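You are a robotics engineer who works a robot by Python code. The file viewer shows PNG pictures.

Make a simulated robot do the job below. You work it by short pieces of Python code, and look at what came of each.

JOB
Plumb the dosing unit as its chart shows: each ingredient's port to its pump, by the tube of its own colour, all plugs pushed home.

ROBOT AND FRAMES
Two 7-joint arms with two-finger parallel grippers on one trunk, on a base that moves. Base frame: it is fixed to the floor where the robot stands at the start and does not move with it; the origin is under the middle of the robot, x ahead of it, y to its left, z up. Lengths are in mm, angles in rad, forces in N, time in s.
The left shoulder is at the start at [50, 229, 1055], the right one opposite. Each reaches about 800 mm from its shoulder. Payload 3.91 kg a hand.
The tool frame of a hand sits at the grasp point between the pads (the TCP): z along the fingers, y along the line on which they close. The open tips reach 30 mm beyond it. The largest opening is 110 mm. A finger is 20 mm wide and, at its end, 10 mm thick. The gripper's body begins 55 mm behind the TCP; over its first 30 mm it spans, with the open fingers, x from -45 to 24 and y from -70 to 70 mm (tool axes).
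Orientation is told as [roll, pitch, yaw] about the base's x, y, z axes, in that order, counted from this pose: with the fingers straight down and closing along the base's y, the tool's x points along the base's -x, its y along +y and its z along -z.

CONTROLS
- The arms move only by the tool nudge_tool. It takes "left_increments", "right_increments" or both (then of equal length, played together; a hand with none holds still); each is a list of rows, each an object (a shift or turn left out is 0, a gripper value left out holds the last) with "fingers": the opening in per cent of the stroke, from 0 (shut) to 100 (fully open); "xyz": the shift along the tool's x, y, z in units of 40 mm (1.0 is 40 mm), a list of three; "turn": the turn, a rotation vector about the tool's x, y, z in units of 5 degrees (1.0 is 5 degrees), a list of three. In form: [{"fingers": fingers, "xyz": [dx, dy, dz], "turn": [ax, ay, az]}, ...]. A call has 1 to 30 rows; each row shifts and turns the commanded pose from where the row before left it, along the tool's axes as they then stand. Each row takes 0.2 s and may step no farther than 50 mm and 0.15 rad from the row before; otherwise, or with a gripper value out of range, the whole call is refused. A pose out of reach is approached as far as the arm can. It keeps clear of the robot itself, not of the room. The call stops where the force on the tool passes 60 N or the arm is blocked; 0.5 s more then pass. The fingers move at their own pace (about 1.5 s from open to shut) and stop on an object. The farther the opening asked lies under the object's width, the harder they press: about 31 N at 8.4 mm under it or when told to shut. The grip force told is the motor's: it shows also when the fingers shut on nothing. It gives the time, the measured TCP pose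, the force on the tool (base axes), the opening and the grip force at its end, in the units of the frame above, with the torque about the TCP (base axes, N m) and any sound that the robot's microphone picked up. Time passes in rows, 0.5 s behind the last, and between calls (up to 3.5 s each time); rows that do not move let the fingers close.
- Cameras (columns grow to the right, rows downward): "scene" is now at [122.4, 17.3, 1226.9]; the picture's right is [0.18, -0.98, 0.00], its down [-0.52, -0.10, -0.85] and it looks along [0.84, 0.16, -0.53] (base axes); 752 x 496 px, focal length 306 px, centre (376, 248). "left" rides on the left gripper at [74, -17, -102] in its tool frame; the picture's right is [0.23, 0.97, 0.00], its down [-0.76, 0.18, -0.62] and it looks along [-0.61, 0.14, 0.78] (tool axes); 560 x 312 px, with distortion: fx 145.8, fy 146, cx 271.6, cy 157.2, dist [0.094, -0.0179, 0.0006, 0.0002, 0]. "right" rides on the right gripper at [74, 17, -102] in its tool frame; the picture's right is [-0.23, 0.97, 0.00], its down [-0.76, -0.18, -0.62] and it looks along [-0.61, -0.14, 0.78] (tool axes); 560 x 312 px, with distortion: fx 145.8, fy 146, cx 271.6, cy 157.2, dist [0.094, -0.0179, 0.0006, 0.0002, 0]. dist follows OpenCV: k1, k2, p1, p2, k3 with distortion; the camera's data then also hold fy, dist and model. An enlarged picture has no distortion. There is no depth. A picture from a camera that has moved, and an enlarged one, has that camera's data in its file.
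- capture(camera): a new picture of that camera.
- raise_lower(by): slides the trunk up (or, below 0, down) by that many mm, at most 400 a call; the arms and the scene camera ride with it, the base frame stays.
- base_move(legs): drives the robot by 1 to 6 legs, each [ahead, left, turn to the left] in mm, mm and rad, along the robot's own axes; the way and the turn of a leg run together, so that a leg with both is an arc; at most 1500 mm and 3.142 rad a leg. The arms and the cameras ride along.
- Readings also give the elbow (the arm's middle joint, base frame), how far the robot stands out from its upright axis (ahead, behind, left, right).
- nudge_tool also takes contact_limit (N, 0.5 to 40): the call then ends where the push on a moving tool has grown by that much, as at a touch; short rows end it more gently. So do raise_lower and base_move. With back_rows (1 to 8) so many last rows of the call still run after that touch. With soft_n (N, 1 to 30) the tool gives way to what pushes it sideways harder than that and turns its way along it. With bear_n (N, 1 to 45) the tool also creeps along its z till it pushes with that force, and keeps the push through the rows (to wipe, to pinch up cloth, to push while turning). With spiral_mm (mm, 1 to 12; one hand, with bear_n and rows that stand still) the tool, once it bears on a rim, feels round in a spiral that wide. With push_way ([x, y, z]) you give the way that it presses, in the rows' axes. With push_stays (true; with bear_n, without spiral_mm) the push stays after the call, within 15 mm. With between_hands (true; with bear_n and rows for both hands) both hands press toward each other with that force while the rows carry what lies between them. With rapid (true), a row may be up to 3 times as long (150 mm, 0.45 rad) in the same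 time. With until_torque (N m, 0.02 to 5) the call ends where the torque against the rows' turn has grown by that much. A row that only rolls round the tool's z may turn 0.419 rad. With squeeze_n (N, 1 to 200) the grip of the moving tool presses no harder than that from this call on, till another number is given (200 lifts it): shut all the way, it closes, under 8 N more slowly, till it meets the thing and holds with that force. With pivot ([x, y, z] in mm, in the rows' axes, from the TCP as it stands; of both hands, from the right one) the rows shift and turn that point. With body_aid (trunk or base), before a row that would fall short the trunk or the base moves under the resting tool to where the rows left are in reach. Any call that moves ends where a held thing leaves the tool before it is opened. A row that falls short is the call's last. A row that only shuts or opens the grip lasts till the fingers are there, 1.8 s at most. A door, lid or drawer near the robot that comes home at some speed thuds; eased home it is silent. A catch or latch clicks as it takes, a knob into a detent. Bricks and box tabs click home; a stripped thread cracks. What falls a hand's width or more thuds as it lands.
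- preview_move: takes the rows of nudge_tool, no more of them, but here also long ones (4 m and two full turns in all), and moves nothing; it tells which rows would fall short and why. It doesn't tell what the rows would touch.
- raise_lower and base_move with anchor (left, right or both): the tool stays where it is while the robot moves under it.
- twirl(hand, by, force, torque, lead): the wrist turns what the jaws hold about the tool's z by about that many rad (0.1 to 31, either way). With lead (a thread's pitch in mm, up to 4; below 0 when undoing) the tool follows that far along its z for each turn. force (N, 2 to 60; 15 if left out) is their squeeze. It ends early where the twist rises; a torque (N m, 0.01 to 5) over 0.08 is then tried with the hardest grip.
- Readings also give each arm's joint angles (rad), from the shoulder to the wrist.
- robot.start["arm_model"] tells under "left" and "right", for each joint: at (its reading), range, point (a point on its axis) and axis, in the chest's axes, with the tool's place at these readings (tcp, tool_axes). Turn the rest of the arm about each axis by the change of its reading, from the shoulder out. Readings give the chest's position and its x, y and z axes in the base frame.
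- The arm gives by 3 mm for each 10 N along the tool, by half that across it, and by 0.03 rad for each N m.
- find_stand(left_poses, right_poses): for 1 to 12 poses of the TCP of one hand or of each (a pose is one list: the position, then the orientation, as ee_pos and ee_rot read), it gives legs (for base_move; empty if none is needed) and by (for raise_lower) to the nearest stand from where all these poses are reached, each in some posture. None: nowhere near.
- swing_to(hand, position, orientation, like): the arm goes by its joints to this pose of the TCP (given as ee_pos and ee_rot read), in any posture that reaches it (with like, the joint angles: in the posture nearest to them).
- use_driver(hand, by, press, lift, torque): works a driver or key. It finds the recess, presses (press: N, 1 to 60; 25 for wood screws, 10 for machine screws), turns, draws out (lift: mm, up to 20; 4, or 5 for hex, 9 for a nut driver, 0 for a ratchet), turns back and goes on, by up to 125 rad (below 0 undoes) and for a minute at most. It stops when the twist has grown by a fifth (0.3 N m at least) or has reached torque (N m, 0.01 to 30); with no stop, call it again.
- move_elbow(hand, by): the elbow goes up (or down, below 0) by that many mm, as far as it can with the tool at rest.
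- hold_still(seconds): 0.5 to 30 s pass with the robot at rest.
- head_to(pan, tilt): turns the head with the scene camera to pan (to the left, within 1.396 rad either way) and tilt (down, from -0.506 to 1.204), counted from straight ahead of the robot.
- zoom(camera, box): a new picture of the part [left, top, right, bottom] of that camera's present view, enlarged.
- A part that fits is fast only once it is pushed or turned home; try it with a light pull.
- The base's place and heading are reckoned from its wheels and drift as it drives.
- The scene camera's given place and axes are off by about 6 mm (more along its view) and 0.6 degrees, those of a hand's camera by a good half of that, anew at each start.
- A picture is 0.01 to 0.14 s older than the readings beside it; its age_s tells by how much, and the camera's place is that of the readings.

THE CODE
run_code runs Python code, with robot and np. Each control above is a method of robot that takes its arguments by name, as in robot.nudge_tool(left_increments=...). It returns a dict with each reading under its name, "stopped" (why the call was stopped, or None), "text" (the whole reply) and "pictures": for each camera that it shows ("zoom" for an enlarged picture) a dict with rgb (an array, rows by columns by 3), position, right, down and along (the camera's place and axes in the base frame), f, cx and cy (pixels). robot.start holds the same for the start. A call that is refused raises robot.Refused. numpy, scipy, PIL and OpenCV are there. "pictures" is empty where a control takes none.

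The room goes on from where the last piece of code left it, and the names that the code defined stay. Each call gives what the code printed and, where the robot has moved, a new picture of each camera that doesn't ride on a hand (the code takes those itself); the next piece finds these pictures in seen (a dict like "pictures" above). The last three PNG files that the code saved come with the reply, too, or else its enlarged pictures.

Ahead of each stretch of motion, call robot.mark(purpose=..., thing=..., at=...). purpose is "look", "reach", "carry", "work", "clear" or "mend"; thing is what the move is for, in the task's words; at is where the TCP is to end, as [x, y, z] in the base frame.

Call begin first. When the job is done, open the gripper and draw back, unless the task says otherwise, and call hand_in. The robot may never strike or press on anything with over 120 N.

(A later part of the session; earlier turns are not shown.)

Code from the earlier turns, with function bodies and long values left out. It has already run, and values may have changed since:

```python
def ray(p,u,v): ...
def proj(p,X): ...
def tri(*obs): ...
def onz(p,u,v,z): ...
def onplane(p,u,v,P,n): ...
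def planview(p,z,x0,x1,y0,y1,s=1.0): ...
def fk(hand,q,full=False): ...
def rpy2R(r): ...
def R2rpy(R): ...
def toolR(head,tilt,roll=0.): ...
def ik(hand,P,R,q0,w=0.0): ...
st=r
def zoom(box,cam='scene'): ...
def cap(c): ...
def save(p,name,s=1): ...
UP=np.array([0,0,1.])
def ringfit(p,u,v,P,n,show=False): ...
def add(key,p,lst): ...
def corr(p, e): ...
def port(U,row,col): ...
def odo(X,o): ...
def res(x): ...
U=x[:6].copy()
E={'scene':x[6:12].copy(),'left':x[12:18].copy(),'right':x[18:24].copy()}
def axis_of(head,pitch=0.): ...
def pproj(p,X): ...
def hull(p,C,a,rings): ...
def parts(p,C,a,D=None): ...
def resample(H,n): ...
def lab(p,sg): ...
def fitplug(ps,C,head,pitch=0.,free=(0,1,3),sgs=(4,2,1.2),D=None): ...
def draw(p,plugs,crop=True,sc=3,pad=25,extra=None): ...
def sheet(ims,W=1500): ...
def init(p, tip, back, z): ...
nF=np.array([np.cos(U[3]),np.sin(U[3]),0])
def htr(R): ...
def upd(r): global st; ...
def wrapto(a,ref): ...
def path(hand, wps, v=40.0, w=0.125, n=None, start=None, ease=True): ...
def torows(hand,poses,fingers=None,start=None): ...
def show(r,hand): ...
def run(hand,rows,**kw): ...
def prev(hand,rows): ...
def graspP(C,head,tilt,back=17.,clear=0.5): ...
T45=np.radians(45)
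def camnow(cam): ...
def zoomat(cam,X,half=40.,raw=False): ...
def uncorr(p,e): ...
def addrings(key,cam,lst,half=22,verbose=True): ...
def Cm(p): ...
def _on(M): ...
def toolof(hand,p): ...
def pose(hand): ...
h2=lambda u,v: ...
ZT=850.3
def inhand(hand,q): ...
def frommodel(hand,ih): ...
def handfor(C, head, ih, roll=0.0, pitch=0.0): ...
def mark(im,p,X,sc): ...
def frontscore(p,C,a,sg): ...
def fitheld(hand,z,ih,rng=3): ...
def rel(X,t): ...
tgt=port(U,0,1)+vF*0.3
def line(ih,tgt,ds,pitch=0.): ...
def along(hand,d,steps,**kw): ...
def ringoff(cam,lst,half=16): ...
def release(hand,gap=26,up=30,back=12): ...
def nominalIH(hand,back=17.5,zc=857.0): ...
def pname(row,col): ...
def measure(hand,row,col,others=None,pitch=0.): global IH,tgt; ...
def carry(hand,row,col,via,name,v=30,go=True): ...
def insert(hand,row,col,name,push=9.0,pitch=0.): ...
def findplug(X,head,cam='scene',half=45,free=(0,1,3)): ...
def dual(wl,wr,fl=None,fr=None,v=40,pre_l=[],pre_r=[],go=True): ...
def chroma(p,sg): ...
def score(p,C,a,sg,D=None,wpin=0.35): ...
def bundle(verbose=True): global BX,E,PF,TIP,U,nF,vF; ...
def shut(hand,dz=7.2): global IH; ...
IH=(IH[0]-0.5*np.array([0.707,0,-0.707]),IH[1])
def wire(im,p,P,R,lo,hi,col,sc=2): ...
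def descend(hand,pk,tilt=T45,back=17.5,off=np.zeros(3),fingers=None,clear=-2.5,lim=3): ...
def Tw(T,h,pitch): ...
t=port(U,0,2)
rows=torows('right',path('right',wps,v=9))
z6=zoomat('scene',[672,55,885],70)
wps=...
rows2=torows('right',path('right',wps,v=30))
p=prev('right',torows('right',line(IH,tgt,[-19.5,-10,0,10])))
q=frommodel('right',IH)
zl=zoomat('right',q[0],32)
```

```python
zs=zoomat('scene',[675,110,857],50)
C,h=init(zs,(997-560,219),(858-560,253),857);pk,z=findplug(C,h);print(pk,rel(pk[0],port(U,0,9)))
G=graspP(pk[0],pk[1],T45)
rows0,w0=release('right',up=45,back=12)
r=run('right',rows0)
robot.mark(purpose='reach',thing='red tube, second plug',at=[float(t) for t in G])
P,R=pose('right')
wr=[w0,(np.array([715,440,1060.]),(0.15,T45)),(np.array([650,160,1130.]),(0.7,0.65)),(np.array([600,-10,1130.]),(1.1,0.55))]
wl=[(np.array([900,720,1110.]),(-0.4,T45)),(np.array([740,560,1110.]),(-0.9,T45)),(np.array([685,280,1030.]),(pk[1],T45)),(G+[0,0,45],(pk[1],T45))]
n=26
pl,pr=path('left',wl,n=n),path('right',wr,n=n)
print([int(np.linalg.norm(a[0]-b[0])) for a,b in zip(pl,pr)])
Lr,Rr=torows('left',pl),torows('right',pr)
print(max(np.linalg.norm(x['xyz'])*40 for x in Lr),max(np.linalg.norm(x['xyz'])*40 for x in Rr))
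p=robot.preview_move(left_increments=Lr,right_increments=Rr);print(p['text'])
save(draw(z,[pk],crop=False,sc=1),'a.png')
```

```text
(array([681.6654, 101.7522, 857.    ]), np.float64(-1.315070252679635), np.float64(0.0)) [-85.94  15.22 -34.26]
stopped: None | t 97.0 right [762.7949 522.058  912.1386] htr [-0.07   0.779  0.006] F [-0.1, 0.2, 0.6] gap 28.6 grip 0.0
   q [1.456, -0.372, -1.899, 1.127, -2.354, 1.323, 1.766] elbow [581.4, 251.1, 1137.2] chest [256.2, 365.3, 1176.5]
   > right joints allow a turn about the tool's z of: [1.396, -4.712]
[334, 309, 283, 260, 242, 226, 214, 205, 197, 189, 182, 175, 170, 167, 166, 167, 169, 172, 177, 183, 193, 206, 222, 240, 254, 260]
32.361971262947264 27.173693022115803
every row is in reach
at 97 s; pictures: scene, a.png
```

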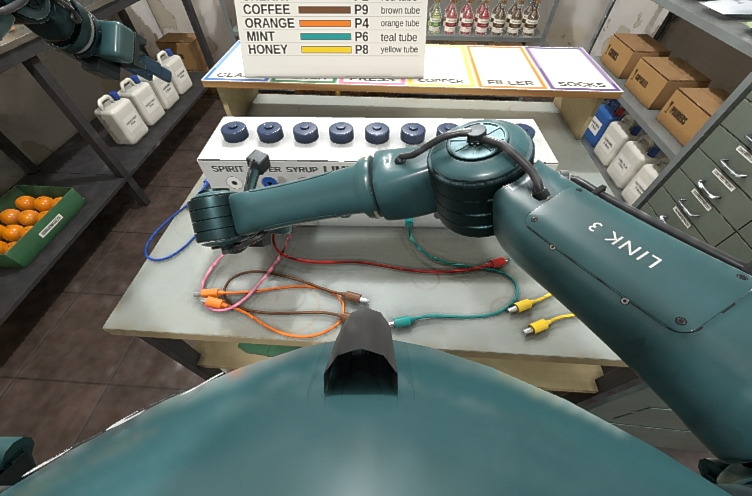

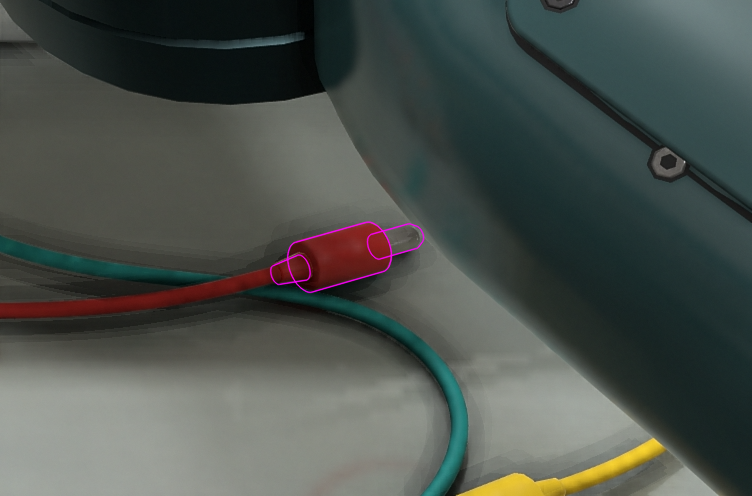

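```python
def dual(wl,wr,fl=None,fr=None,vl=40,vr=40,dl=0,dr=0,go=True):
    pl,pr=path('left',wl,v=vl),path('right',wr,v=vr)
    pl=[pose('left')]*dl+pl;pr=[pose('right')]*dr+pr;n=max(len(pl),len(pr))
    pl+=[pl[-1]]*(n-len(pl));pr+=[pr[-1]]*(n-len(pr))
    sep=min(np.linalg.norm(a[0]-b[0]) for a,b in zip(pl,pr))
    Lr,Rr=torows('left',pl,fl),torows('right',pr,fr)
    p=robot.preview_move(left_increments=Lr[:30],right_increments=Rr[:30]);print(n,p['text'],'least distance',round(sep))
    if go and 'every row is in reach' in p['text']:
        for i in range(0,n,30):
            r=upd(robot.nudge_tool(left_increments=Lr[i:i+30],right_increments=Rr[i:i+30]))
            if r['stopped']: break
        show(r,'left');show(r,'right');return r
r=dual(wl,wr,vl=36,vr=42,dl=1)
pk,z=findplug(pk[0],pk[1],'left');print(pk);qs,zs=findplug(pk[0],pk[1],'scene');print(qs)
print(fitplug([z,zs],*pk,free=(0,1,2,3,4),sgs=(3,1.5)))
save(sheet([draw(z,[pk],crop=False,sc=2),draw(zs,[pk],crop=False,sc=1)]),'a.png')
```

```text
25 every row is in reach least distance 259
stopped: None | t 102.4 left [673.5463 131.5821 925.1363] htr [-1.318  0.783  0.004] F [-0.4, 0.4, -0.4] gap 28.8 grip 0.1
   q [1.367, 0.007, -1.71, 1.494, -2.058, 0.672, 0.407] elbow [619.5, 557.9, 1108.8] chest [256.0, 365.3, 1175.0]
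   > left joints allow a turn about the tool's z of: [4.887, -3.316]
   > right joints allow a turn about the tool's z of: [3.665, -2.269]
stopped: None | t 102.4 right [ 594.9898  -10.3064 1131.6565] htr [ 1.093  0.549 -0.004] F [-0.2, -0.9, 0.7] gap 28.6 grip 0.1
   q [1.785, 1.613, -1.372, 1.991, -1.045, 1.525, -0.675] elbow [284.3, -177.1, 1180.4] chest [256.0, 365.3, 1175.0]
   > left joints allow a turn about the tool's z of: [4.887, -3.316]
   > right joints allow a turn about the tool's z of: [3.665, -2.269]
(array([680.9833, 102.0368, 857.    ]), np.float64(-1.2745286013236459), np.float64(0.0))
(array([681.4807, 102.3518, 857.    ]), np.float64(-1.3246573211104224), np.float64(0.0))
(array([680.8935, 102.8946, 856.9661]), np.float64(-1.2789099910768809), np.float64(-0.1118427354057554))
at 102 s; pictures: scene, a.png
```

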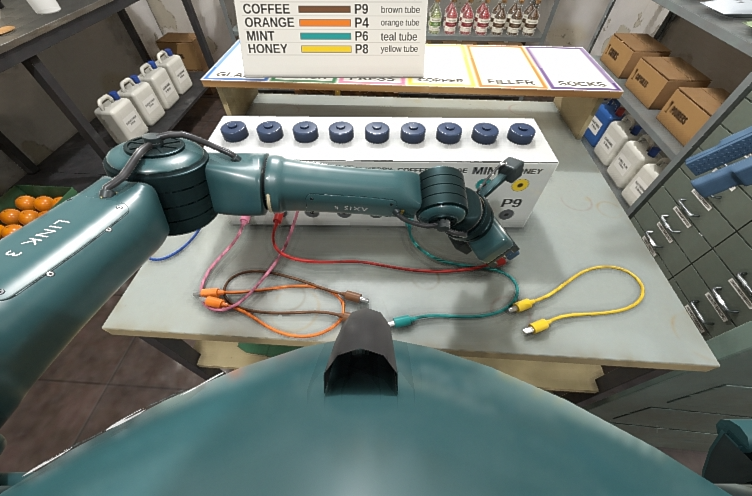

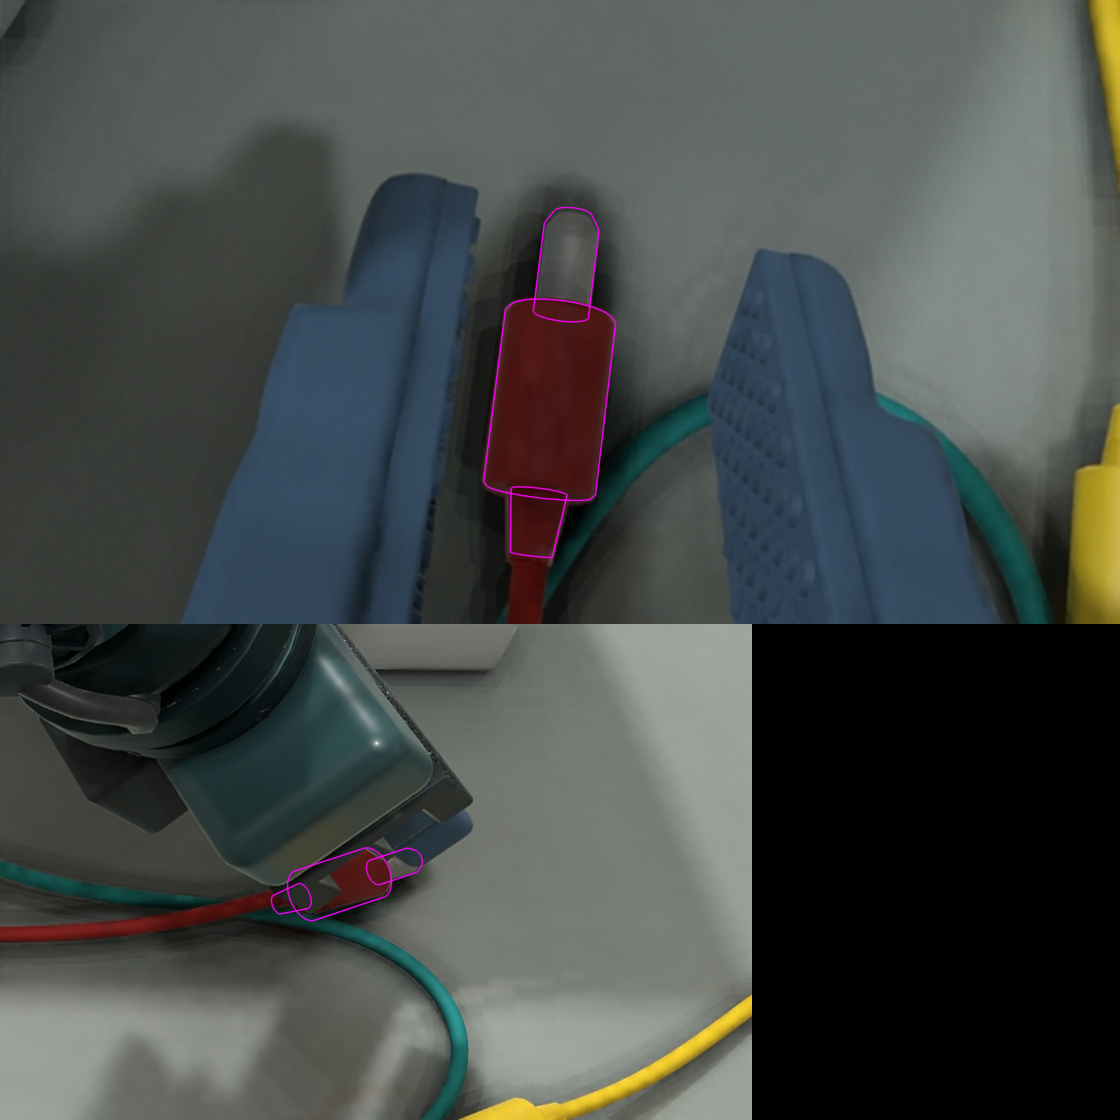

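```python
def sweep(hand,pk,side,amt=14.,back=17.5,hover=5.5,gap=18,tilt=T45):
    # side: +1 slides the plug toward the tool's +y, -1 toward its -y
    a=(pk[1],tilt);yv=toolR(*a)[:,1]*side;G=graspP(pk[0],pk[1],tilt,back=back,clear=0.0)
    pts=[G+yv*2+UP*30,G+yv*3.5+UP*17,G+yv*3.5+UP*(hover+4.5),G+yv*3.5+UP*(hover+.5),G+yv*(amt+2)/2+UP*hover,G+yv*(amt-1)+UP*hover,G+yv*amt+UP*3]
    if pose(hand)[0][2]<G[2]+33: pts=pts[1:]
    r=run(hand,torows(hand,[(p,toolR(*a)) for p in pts],{len(pts)-3:gap}),contact_limit=4)
    P,R=pose(hand);print('  corner',(P+R@[-10,0,30]).round(1))
    X=pk[0]+yv*(amt-1);z=zoomat(hand,X,35)
    best=max(((score(z,X+axis_of(pk[1])*s_+yv*t_,axis_of(pk[1]),3),s_,t_) for s_ in np.arange(-12,8,1.) for t_ in (-3,-1.5,0,1.5)))
    q=fitplug([z],X+axis_of(pk[1])*best[1]+yv*best[2],pk[1],sgs=(3,1.5));K=P+R@[-10,0,30]
    print('  plug',q,'front rel corner',((q[0]-K)@axis_of(pk[1])).round(1),((q[0]-K)@R[:,1]).round(1))
    save(sheet([draw(z,[q],crop=False,sc=1),draw(zoomat('scene',X,45),[q],crop=False,sc=1)]),'a.png');return q
q=sweep('left',pk,-1)
```

```text
stopped: None | t 105.2 left [686.4091 137.4323 881.9378] htr [-1.273  0.786 -0.004] F [0.3, -0.8, 0.5] gap 19.6 grip 0.0
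   q [1.278, 0.005, -1.74, 1.419, -2.142, 0.614, 0.428] elbow [612.6, 558.3, 1084.9] chest [256.0, 365.3, 1175.0]
   > left joints allow a turn about the tool's z of: [4.887, -3.316]
  corner [690.4 123.9 853.7]
  plug (array([695.8845, 107.5871, 857.    ]), np.float64(-1.170539574946039), np.float64(0.0)) front rel corner 17.2 -0.4
at 105 s; pictures: scene, a.png
```

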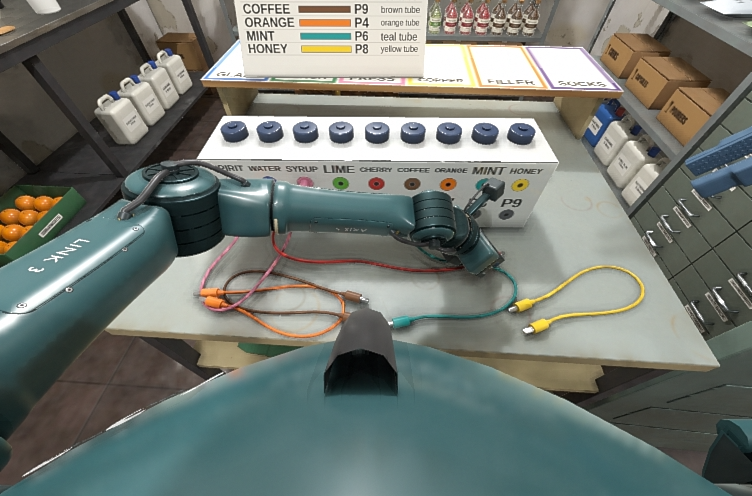

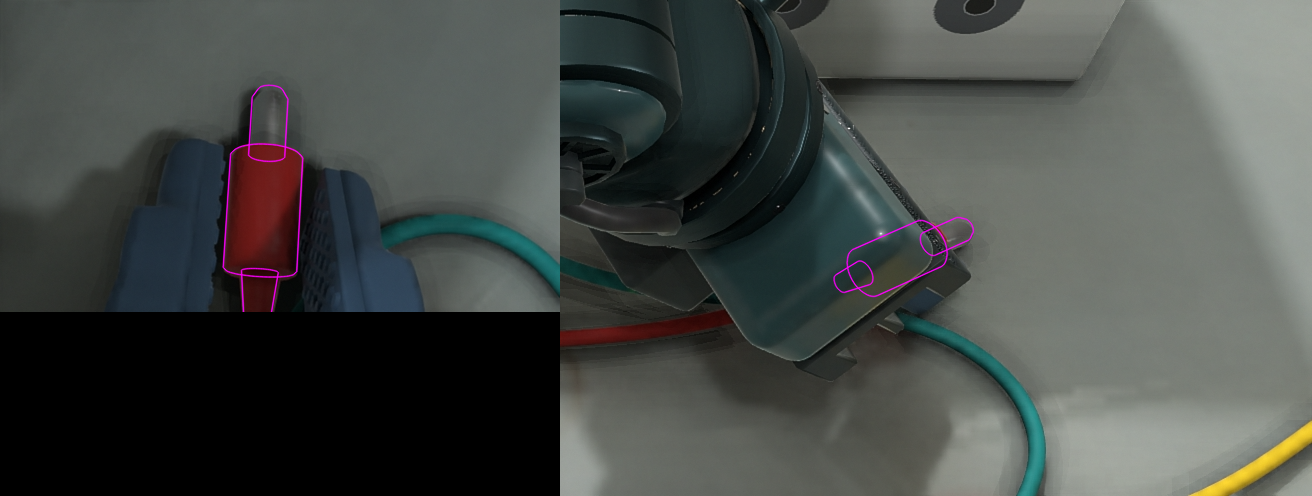

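```python
def touch(hand,d=np.zeros(3)):
    P,R=pose(hand);h=(P+R@[-10,0,30])[2]-(ZT-2.5);n=max(2,int(np.ceil(h/1.5)))
    r=run(hand,torows(hand,[(P+d*min(1,(i+1)/max(1,n-3))-UP*h*(i+1)/n,R) for i in range(n)]),contact_limit=3)
    P,R=pose(hand);K=P+R@[-10,0,30];print('  corner',K.round(1));return K[2]
kz=touch('left')
if kz<852:
    q=shut('left');import shutil;shutil.copy('a.png','b.png')
    if 13.5<st['left_finger_gap']<16:
        r=carry('left',1,5,[(q[0]+[-3,8,35],q[1]+0.03),([715,220,990],-0.6)],'red')
        measure('left',1,5)
```

```text
stopped: stopped in row 4 (left hand): the force on the tool changed by as much as was asked; the commanded pose now lies on the row's line, as far along as the tool got | t 106.9 left [687.2301 136.2995 877.9631] htr [-1.273  0.788 -0.003] F [-0.4, -0.2, 1.0] gap 19.6 grip 0.0
   q [1.271, 0.002, -1.74, 1.41, -2.143, 0.611, 0.422] elbow [612.0, 556.6, 1079.2] chest [255.9, 365.4, 1174.9]
   > left joints allow a turn about the tool's z of: [4.887, -3.316]
  corner [691.3 122.7 849.7]
stopped: None | t 107.6 left [687.2337 136.2802 878.0665] htr [-1.272  0.788 -0.003] F [-0.7, -0.5, 0.6] gap 14.5 grip 31.1
   q [1.271, 0.002, -1.74, 1.41, -2.145, 0.611, 0.424] elbow [612.0, 556.6, 1079.2] chest [256.0, 365.3, 1175.0]
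   > left joints allow a turn about the tool's z of: [4.887, -3.316]
  shift [-2.43  0.08] (array([ 5.7314,  0.1057, 35.6025]), array([0.7053, 0.    , 0.7089]))
14 rows: every row is in reach
stopped: None | t 110.8 left [727.349  337.6694 984.2855] htr [-0.073  0.789 -0.003] F [0.0, 0.3, -0.9] gap 14.3 grip 31.3
   q [1.41, 0.297, -1.604, 1.967, -2.529, 1.618, 1.642] elbow [617.9, 646.5, 1124.4] chest [256.0, 365.3, 1175.4]
   > left joints allow a turn about the tool's z of: [5.236, -1.745]
  ring (1, 5) [-0.    0.35 -1.14]
  ring (1, 4) [-0.    0.74 -1.15]
  ring (1, 6) [-0.    0.33 -1.26]
in-hand shift [-0.16  0.11] port shift [-0.27  0.55 -0.69] front rel port [-28.22   0.4   -0.48] yaw,pitch -0.001 0.001
at 111 s; pictures: scene, b.png, a.png
```

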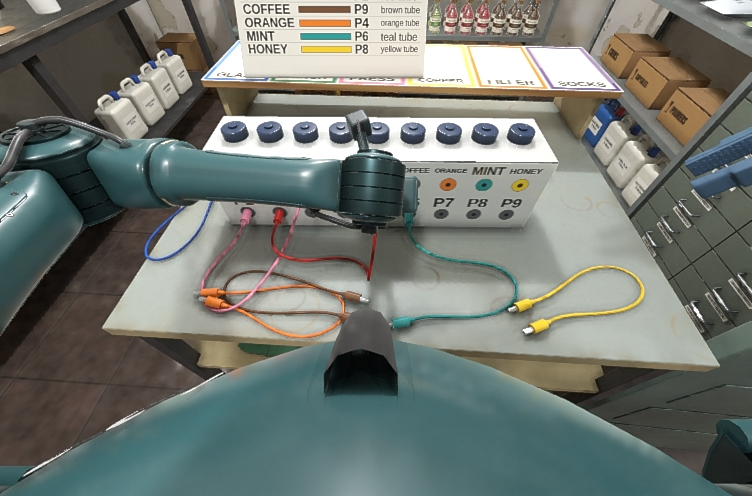

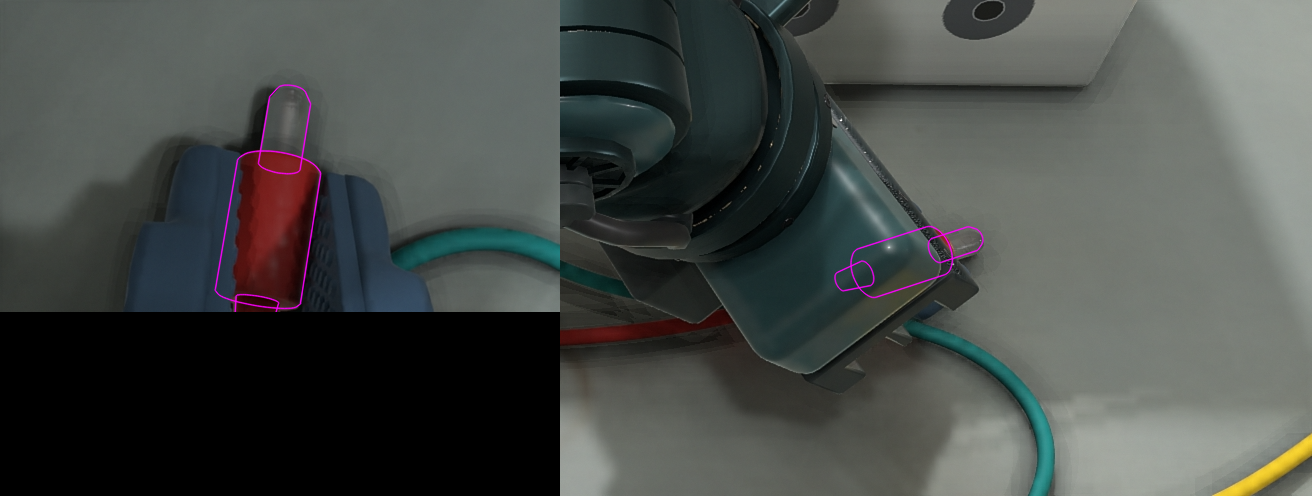

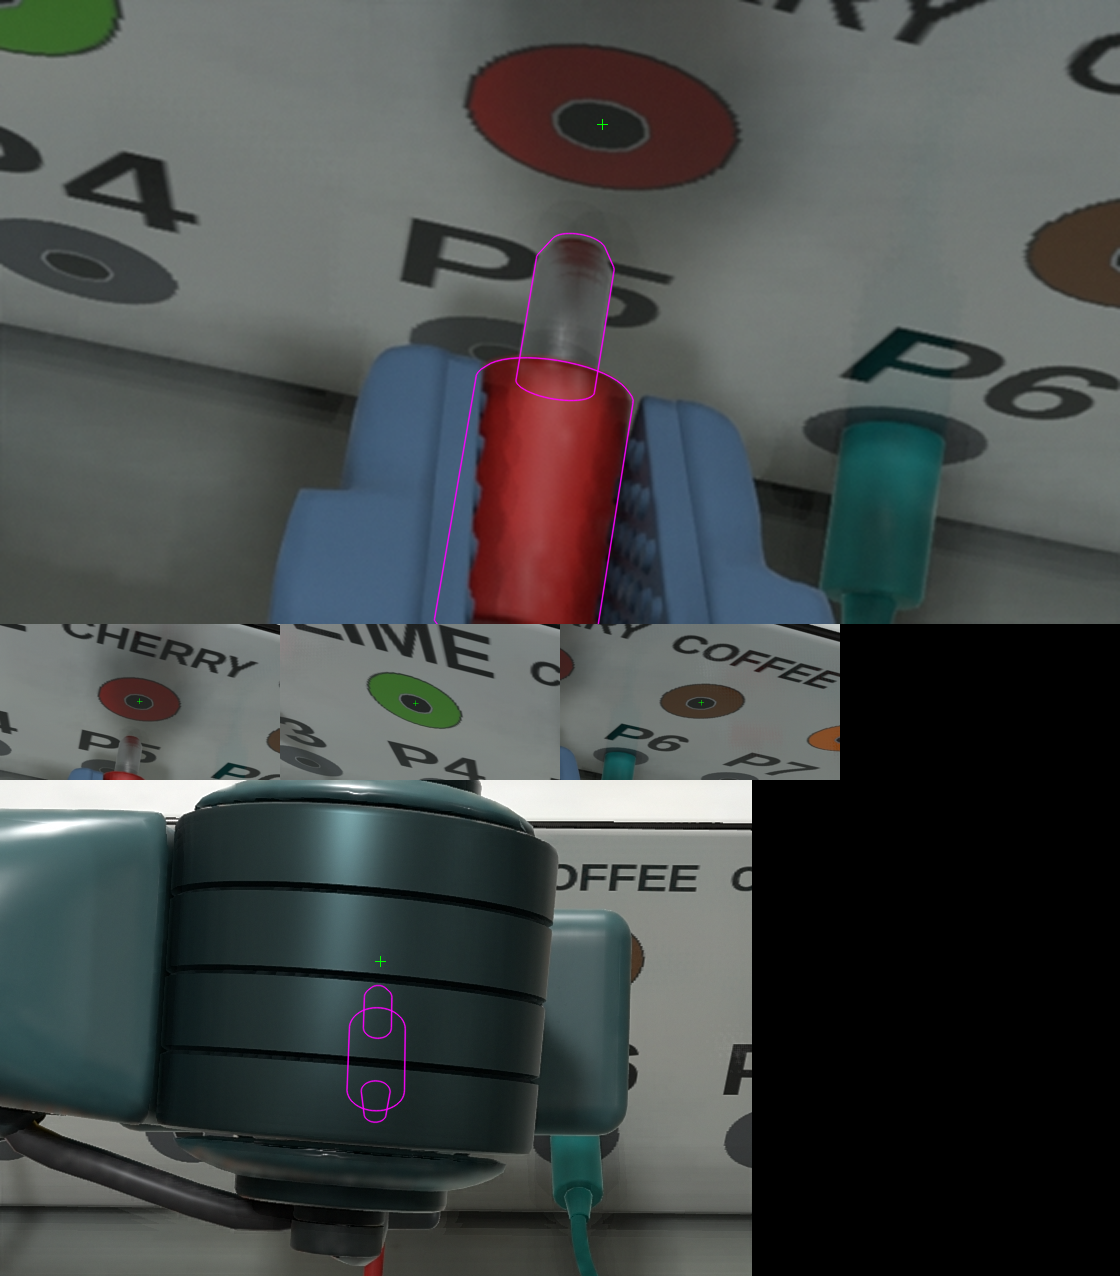

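```python
ok=insert('left',1,5,'red')
q=frommodel('left',IH);zl=zoomat('left',q[0],32)
zs=zoom([130,200,400,350]);save(sheet([draw(zl,[q],crop=False,sc=1),zs['rgb']]),'a.png');save(zoom([370,200,660,360]),'b.png')
```

```text
stopped: None | t 113.0 left [749.1987 334.6429 985.5591] htr [-0.07   0.786  0.007] F [-3.7, 2.6, -0.2] gap 14.3 grip 30.7
   q [1.417, 0.286, -1.595, 1.888, -2.517, 1.574, 1.59] elbow [622.9, 641.6, 1128.1] chest [255.7, 365.5, 1175.4]
   > left joints allow a turn about the tool's z of: [5.411, -1.745]
  front rel port [-6.12 -0.61  0.7 ]
stopped: None | t 114.3 left [756.3278 333.8454 985.8039] htr [-0.072  0.779  0.009] F [-17.3, 6.2, 2.0] gap 14.3 grip 31.1
   q [1.419, 0.283, -1.59, 1.854, -2.506, 1.553, 1.566] elbow [620.5, 641.6, 1129.5] chest [253.4, 367.0, 1174.7]
   > left joints allow a turn about the tool's z of: [5.236, -1.745]
   > heard: snap
  front rel port [ 0.91 -0.9   0.75] push -17.7
stopped: None | t 115.4 left [757.0487 334.2367 985.9397] htr [-0.072  0.797  0.003] F [4.0, -1.1, 1.4] gap 14.3 grip 30.7
   q [1.414, 0.29, -1.593, 1.874, -2.531, 1.557, 1.581] elbow [619.5, 643.4, 1127.8] chest [256.7, 364.4, 1175.7]
   > left joints allow a turn about the tool's z of: [5.236, -1.745]
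  front rel port [ 1.96 -0.56  1.39] pull 4.1
at 115 s; pictures: scene, a.png, b.png
```

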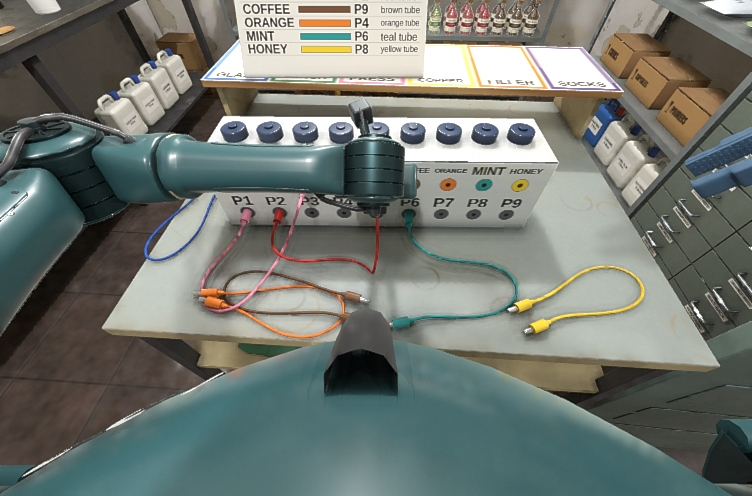

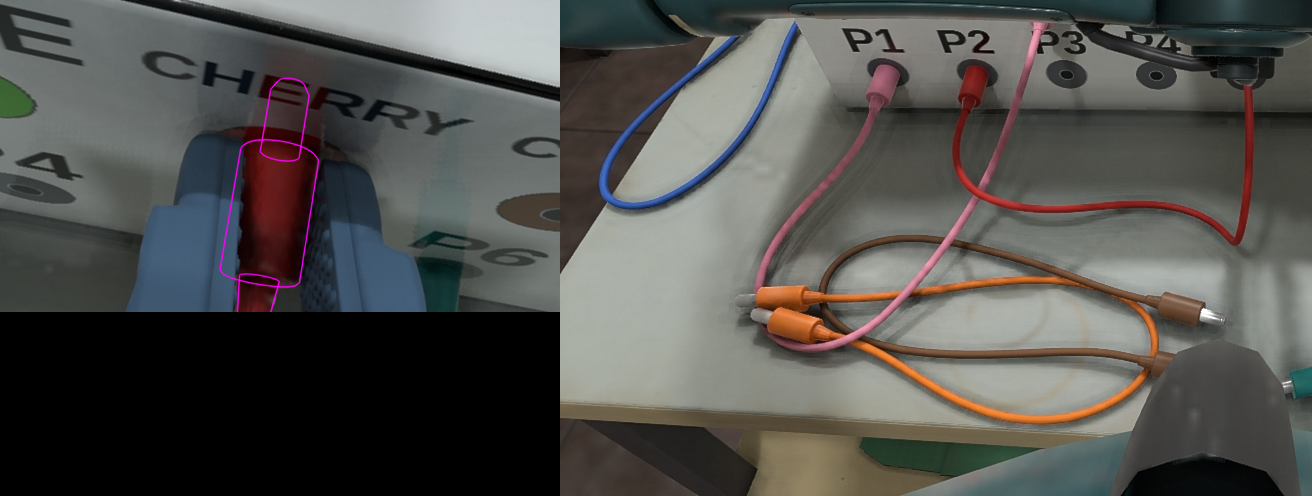

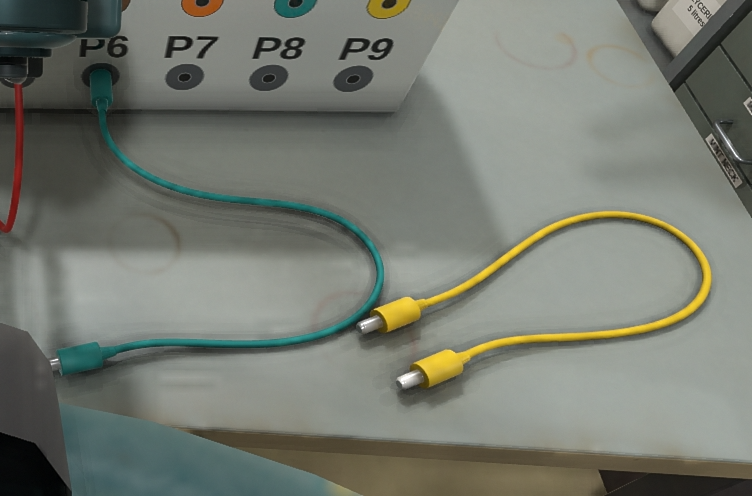

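```python
ringoff('scene',[(0,9),(1,9),(0,3)],25)
zb=corr(zoom([370,200,660,360]),E['scene'])
C,h=init(zb,(42,367),(118,350),857);pk,z=findplug(C,h);print(pk)
G=graspP(pk[0],pk[1],T45)
rows0,w0=release('left',up=40,back=12)
r=run('left',rows0)
robot.mark(purpose='reach',thing='teal tube, second plug',at=[float(t) for t in G])
wl=[w0,(np.array([690,420,1065.]),(-0.8,T45)),(np.array([620,470,1060.]),(-1.8,T45))]
wr=[(np.array([590,180,1030.]),(1.7,0.72)),(G+[0,0,45],(pk[1],T45))]
r=dual(wl,wr,vl=36,vr=32,dr=2)
pk,z=findplug(pk[0],pk[1],'right');print(pk)
save(sheet([draw(z,[pk],crop=False,sc=1),cap('left')['rgb']]),'a.png')
```

```text
scene 0 9 off [ 0.   -0.05 -0.17]
scene 1 9 off [-0.   -0.07 -0.2 ]
scene 0 3 off [-0.    0.02 -0.11]
(array([568.3858, 317.8533, 857.    ]), np.float64(1.740699447211108), np.float64(0.0))
stopped: None | t 116.4 left [757.0866 334.2476 985.8749] htr [-0.071  0.798  0.002] F [0.8, 0.1, 0.1] gap 28.1 grip 0.0
   q [1.414, 0.29, -1.593, 1.873, -2.531, 1.557, 1.581] elbow [619.5, 643.4, 1127.8] chest [256.3, 364.5, 1175.7]
   > left joints allow a turn about the tool's z of: [5.236, -1.745]
18 every row is in reach least distance 232
stopped: None | t 120.3 left [ 617.2387  469.6842 1061.0104] htr [-1.796  0.788 -0.005] F [0.1, -0.5, 0.1] gap 28.1 grip 0.1
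   q [1.356, 1.108, -1.264, 2.136, -1.038, 1.143, -0.81] elbow [485.8, 851.9, 1155.9] chest [256.3, 365.0, 1177.4]
   > left joints allow a turn about the tool's z of: [2.269, -4.363]
   > right joints allow a turn about the tool's z of: [4.712, -2.094]
stopped: None | t 120.3 right [571.6508 286.4329 925.6257] htr [1.739 0.787 0.001] F [-0.5, -0.1, -0.3] gap 28.6 grip 0.0
   q [1.309, 0.929, -1.702, 2.154, -1.34, 0.744, -0.817] elbow [477.5, -115.0, 1120.5] chest [256.3, 365.0, 1177.4]
   > left joints allow a turn about the tool's z of: [2.269, -4.363]
   > right joints allow a turn about the tool's z of: [4.712, -2.094]
(array([566.982 , 316.6432, 857.    ]), np.float64(1.7408495565155016), np.float64(0.0))
at 120 s; pictures: scene, a.png
```

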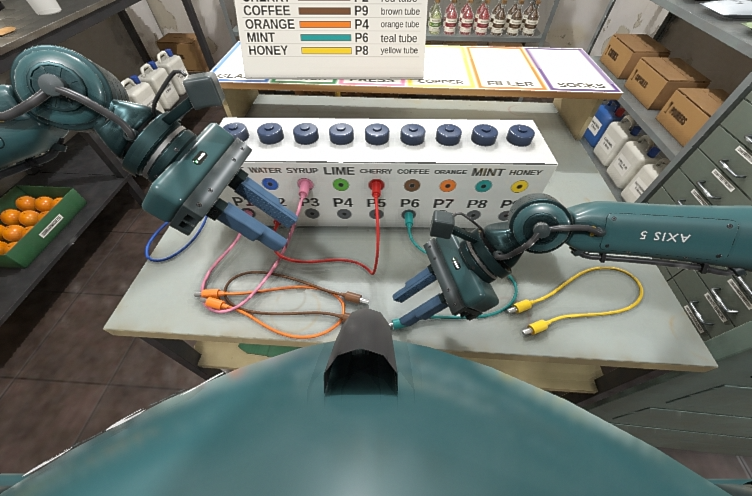

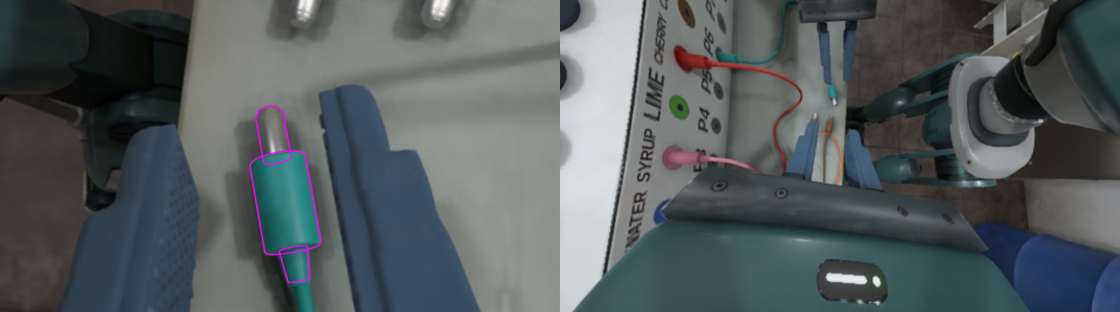

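```python
kz=descend('right',pk)
if kz<852:
    q=shut('right');shutil.copy('a.png','b.png')
    if 13.5<st['right_finger_gap']<16:
        r=carry('right',1,8,[(q[0]+[5,-3,40],q[1]-0.05),([665,235,1000],0.85)],'teal')
        if r: measure('right',1,8)
```

```text
stopped: stopped in row 8 (right hand): the force on the tool changed by as much as was asked; the commanded pose now lies on the row's line, as far along as the tool got | t 123.5 right [574.2657 285.7045 878.2298] htr [1.74  0.789 0.   ] F [0.6, 0.3, 0.1] gap 28.6 grip 0.0
   q [1.237, 0.895, -1.763, 2.07, -1.363, 0.674, -0.909] elbow [477.9, -104.2, 1106.3] chest [256.7, 365.2, 1176.6]
   > right joints allow a turn about the tool's z of: [4.887, -2.094]
  corner [571.9 299.7 850. ] plug front rel corner (along, side) 17.5 -2.0
stopped: None | t 124.5 right [574.2768 285.6974 878.2271] htr [1.74  0.789 0.   ] F [-0.2, 0.0, 0.4] gap 14.7 grip 32.0
   q [1.237, 0.895, -1.763, 2.07, -1.363, 0.672, -0.909] elbow [477.9, -104.2, 1106.3] chest [256.8, 365.2, 1176.7]
   > right joints allow a turn about the tool's z of: [4.887, -2.094]
  shift [ 1.29 -0.19] (array([ 8.352 , -0.1955, 38.256 ]), array([ 0.7048, -0.    ,  0.7094]))
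19 rows: every row is in reach
stopped: None | t 128.7 right [712.1543 149.2265 988.3404] htr [-0.071  0.792 -0.003] F [-0.3, 0.0, 0.1] gap 14.7 grip 30.5
   q [1.393, 0.972, -1.595, 2.281, -2.545, 1.361, 1.447] elbow [466.6, -121.5, 1144.2] chest [256.1, 365.0, 1179.5]
   > right joints allow a turn about the tool's z of: [2.269, -5.061]
  ring (1, 8) [-0.    1.54 -0.47]
  ring (1, 7) [-0.    2.48 -0.46]
  ring (1, 9) [-0.    0.45 -0.78]
in-hand shift [-0.16 -0.16] port shift [-1.21  1.31  1.63] front rel port [-24.81   0.71   1.44] yaw,pitch 0.002 0.003
at 129 s; pictures: scene, b.png, a.png
```

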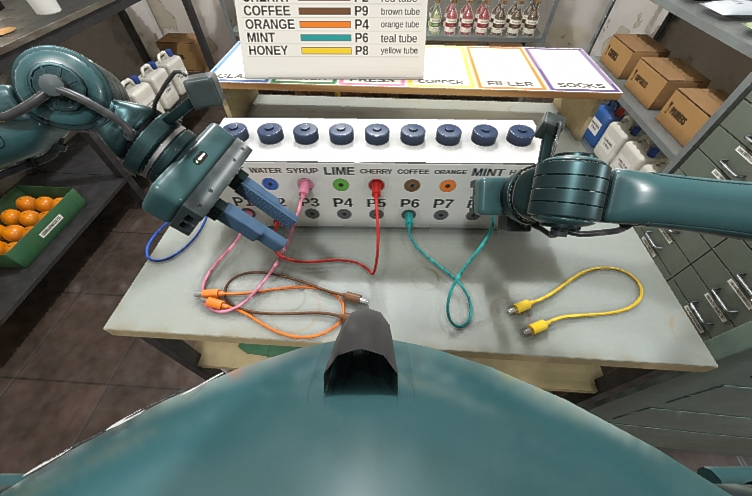

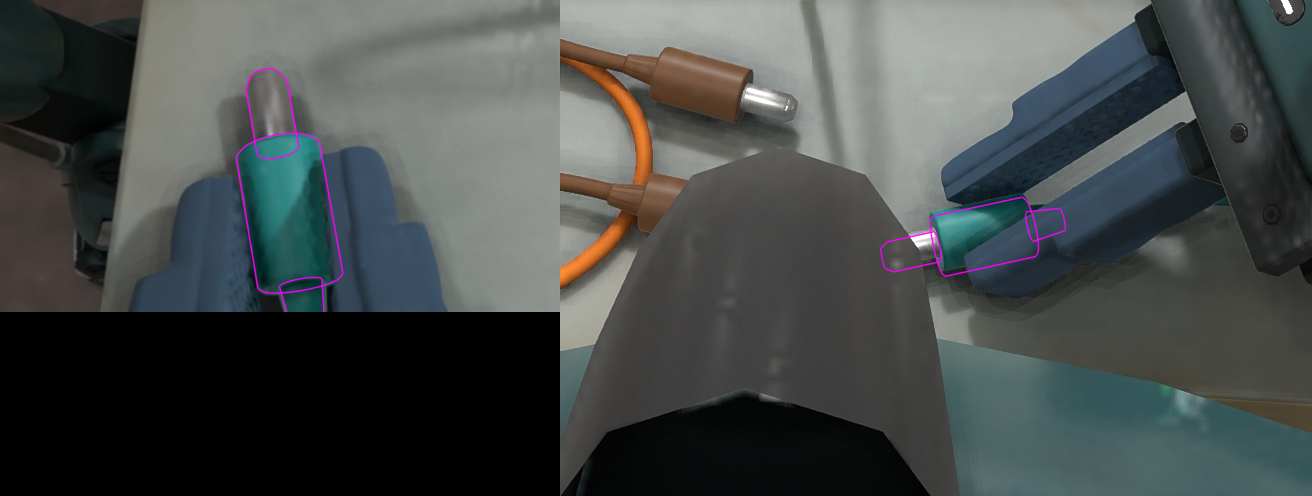

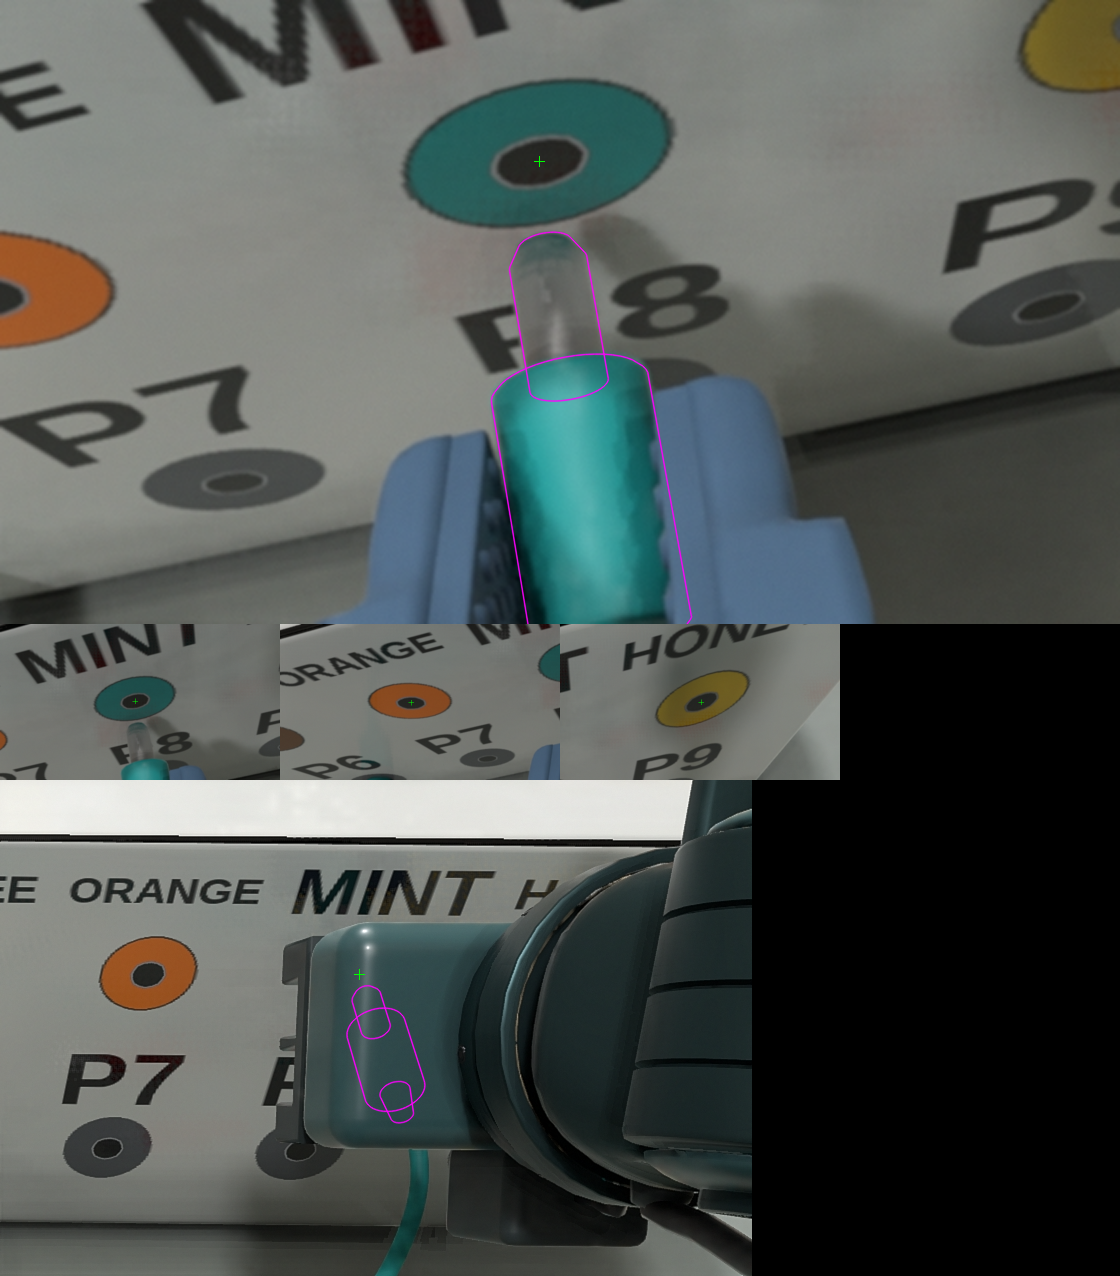

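```python
ok=insert('right',1,8,'teal')
q=frommodel('right',IH);zl=zoomat('right',q[0],32);im0=draw(zl,[q],crop=False,sc=1)
def nextplug(hand,pk,via,name,h=45,v=32,tilt=T45,up=40):
    G=graspP(pk[0],pk[1],tilt)
    rows0,w0=release(hand,up=up,back=12)
    r=run(hand,rows0)
    robot.mark(purpose='reach',thing=name,at=[float(t) for t in G])
    rows=torows(hand,path(hand,[w0]+[(np.array(P,float),(hd,(T45+tilt)/2)) for P,hd in via]+[(G+[0,0,h],(pk[1],tilt))],v=v));p=prev(hand,rows)
    if 'every row' in p['text']: return run(hand,rows)
if ok:
    pk,z=findplug([549,99],1.9);print(pk)
    r=nextplug('right',pk,[([640,110,1030],0.9)],'yellow tube, first plug')
    pk,z=findplug(pk[0],pk[1],'right');print(pk)
    save(sheet([im0,draw(z,[pk],crop=False,sc=1)]),'a.png')
```

```text
stopped: None | t 130.7 right [730.2015 145.653  984.3271] htr [-0.07   0.793 -0.005] F [-3.2, -0.7, 1.2] gap 14.7 grip 30.9
   q [1.421, 0.951, -1.62, 2.213, -2.529, 1.314, 1.429] elbow [474.0, -119.1, 1145.0] chest [256.4, 366.3, 1177.1]
   > right joints allow a turn about the tool's z of: [2.269, -4.887]
  front rel port [-6.56 -1.56 -2.66]
stopped: None | t 132.0 right [738.1003 145.5621 985.204 ] htr [-0.068  0.778 -0.007] F [-18.0, -1.4, 1.8] gap 14.7 grip 31.2
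   q [1.426, 0.934, -1.611, 2.171, -2.498, 1.302, 1.4] elbow [478.5, -116.2, 1148.5] chest [253.6, 364.9, 1178.2]
   > right joints allow a turn about the tool's z of: [2.269, -4.887]
   > heard: snap
  front rel port [ 1.03 -1.09 -2.25] push -17.9
stopped: None | t 133.0 right [737.4295 146.9756 983.9229] htr [-0.072  0.797 -0.004] F [7.7, 0.6, 0.8] gap 14.6 grip 31.3
   q [1.414, 0.942, -1.609, 2.192, -2.532, 1.307, 1.421] elbow [478.0, -113.6, 1143.1] chest [257.9, 364.6, 1177.7]
   > right joints allow a turn about the tool's z of: [2.269, -4.887]
  front rel port [ 0.64  0.23 -2.94] pull 7.6
(array([547.3248,  98.6514, 857.    ]), np.float64(1.8849611653129223), np.float64(0.0))
stopped: None | t 134.4 right [737.4964 147.0643 983.8458] htr [-0.072  0.797 -0.003] F [0.6, -0.1, -1.2] gap 28.7 grip 0.0
   q [1.412, 0.941, -1.607, 2.19, -2.532, 1.306, 1.419] elbow [478.0, -113.6, 1143.1] chest [256.7, 364.3, 1176.1]
   > right joints allow a turn about the tool's z of: [2.269, -4.887]
20 rows: every row is in reach
stopped: None | t 138.8 right [553.3257  68.7146 928.056 ] htr [1.892 0.794 0.007] F [-0.6, -0.3, -0.1] gap 28.7 grip 0.1
   q [1.346, 1.431, -1.714, 1.939, -0.897, 1.232, -1.695] elbow [338.8, -171.6, 1159.3] chest [256.7, 364.2, 1176.1]
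   > right joints allow a turn about the tool's z of: [4.712, -1.222]
(array([546.6915,  99.2012, 857.    ]), np.float64(1.8919240896711664), np.float64(0.0))
at 139 s; pictures: scene, a.png
```

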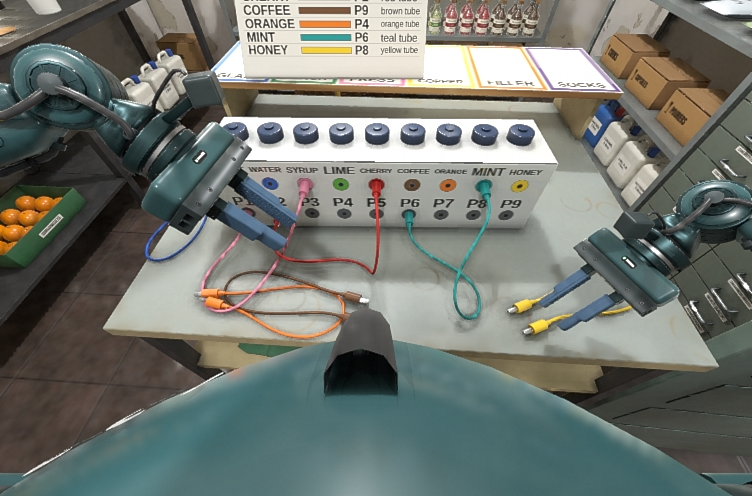

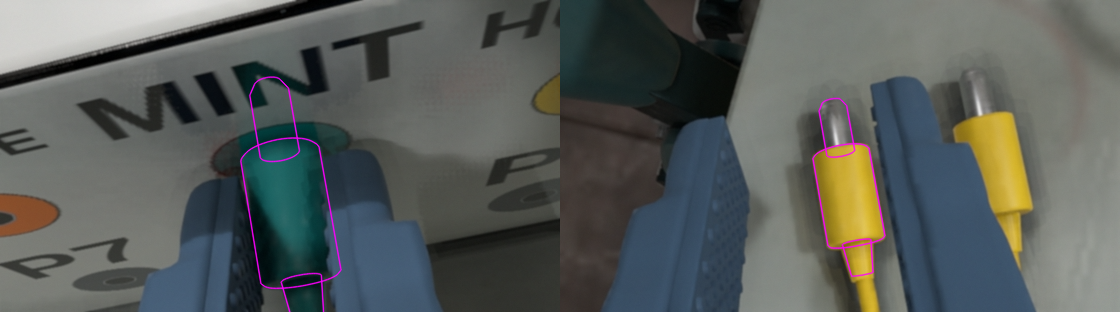

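```python
pn=pk
pk,z=findplug([585,110],1.89,'right');print(pk);im0=draw(z,[pk],crop=False,sc=1)
qs,zs=findplug([585,110],1.89,'scene');print(qs);save(sheet([im0,draw(zs,[qs],crop=False,sc=1)]),'c.png')
if np.linalg.norm(pk[0]-qs[0])<3:
    G=graspP(pk[0],pk[1],T45)
    a=(pk[1],T45);r=run('right',torows('right',path('right',[(G+[-6,-2,36],a),(G+[0,0,24],a)],v=14,ease=False)))
    pk,z=findplug(pk[0],pk[1],'right');print(pk)
    kz=descend('right',pk)
    if kz<852: q=shut('right')
```

```text
(array([584.2775, 111.9424, 857.    ]), np.float64(1.9116323067878025), np.float64(0.0))
(array([584.5405, 111.0776, 857.    ]), np.float64(1.89607434412815), np.float64(0.0))
stopped: None | t 140.0 right [595.2672  82.0556 899.3761] htr [1.907 0.786 0.006] F [0.9, -0.7, 0.5] gap 28.7 grip 0.1
   q [1.302, 1.267, -1.709, 1.785, -0.901, 1.206, -1.719] elbow [383.4, -161.2, 1143.2] chest [256.8, 364.2, 1176.1]
   > right joints allow a turn about the tool's z of: [4.887, -1.222]
(array([586.3045, 112.4169, 857.    ]), np.float64(1.8999866309941278), np.float64(0.0))
stopped: None | t 141.8 right [593.5978  81.9769 878.1233] htr [ 1.898  0.78  -0.002] F [-0.6, -0.9, 0.1] gap 28.7 grip 0.1
   q [1.257, 1.244, -1.716, 1.754, -0.909, 1.157, -1.756] elbow [387.9, -158.2, 1136.7] chest [256.7, 364.3, 1176.1]
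   > right joints allow a turn about the tool's z of: [4.887, -1.222]
  corner [589.2  95.3 849.8] plug front rel corner (along, side) 17.2 2.8
stopped: None | t 142.3 right [593.5789  81.9747 878.0264] htr [ 1.898  0.78  -0.002] F [0.3, 0.2, -0.1] gap 14.3 grip 31.1
   q [1.257, 1.244, -1.716, 1.754, -0.909, 1.157, -1.756] elbow [387.9, -158.2, 1136.7] chest [256.7, 364.3, 1176.1]
   > right joints allow a turn about the tool's z of: [4.887, -1.222]
  shift [ 0.57 -0.01] (array([ 7.9047,  0.0082, 37.5923]), array([0.7107, 0.    , 0.7035]))
at 142 s; pictures: scene, c.png, a.png
```

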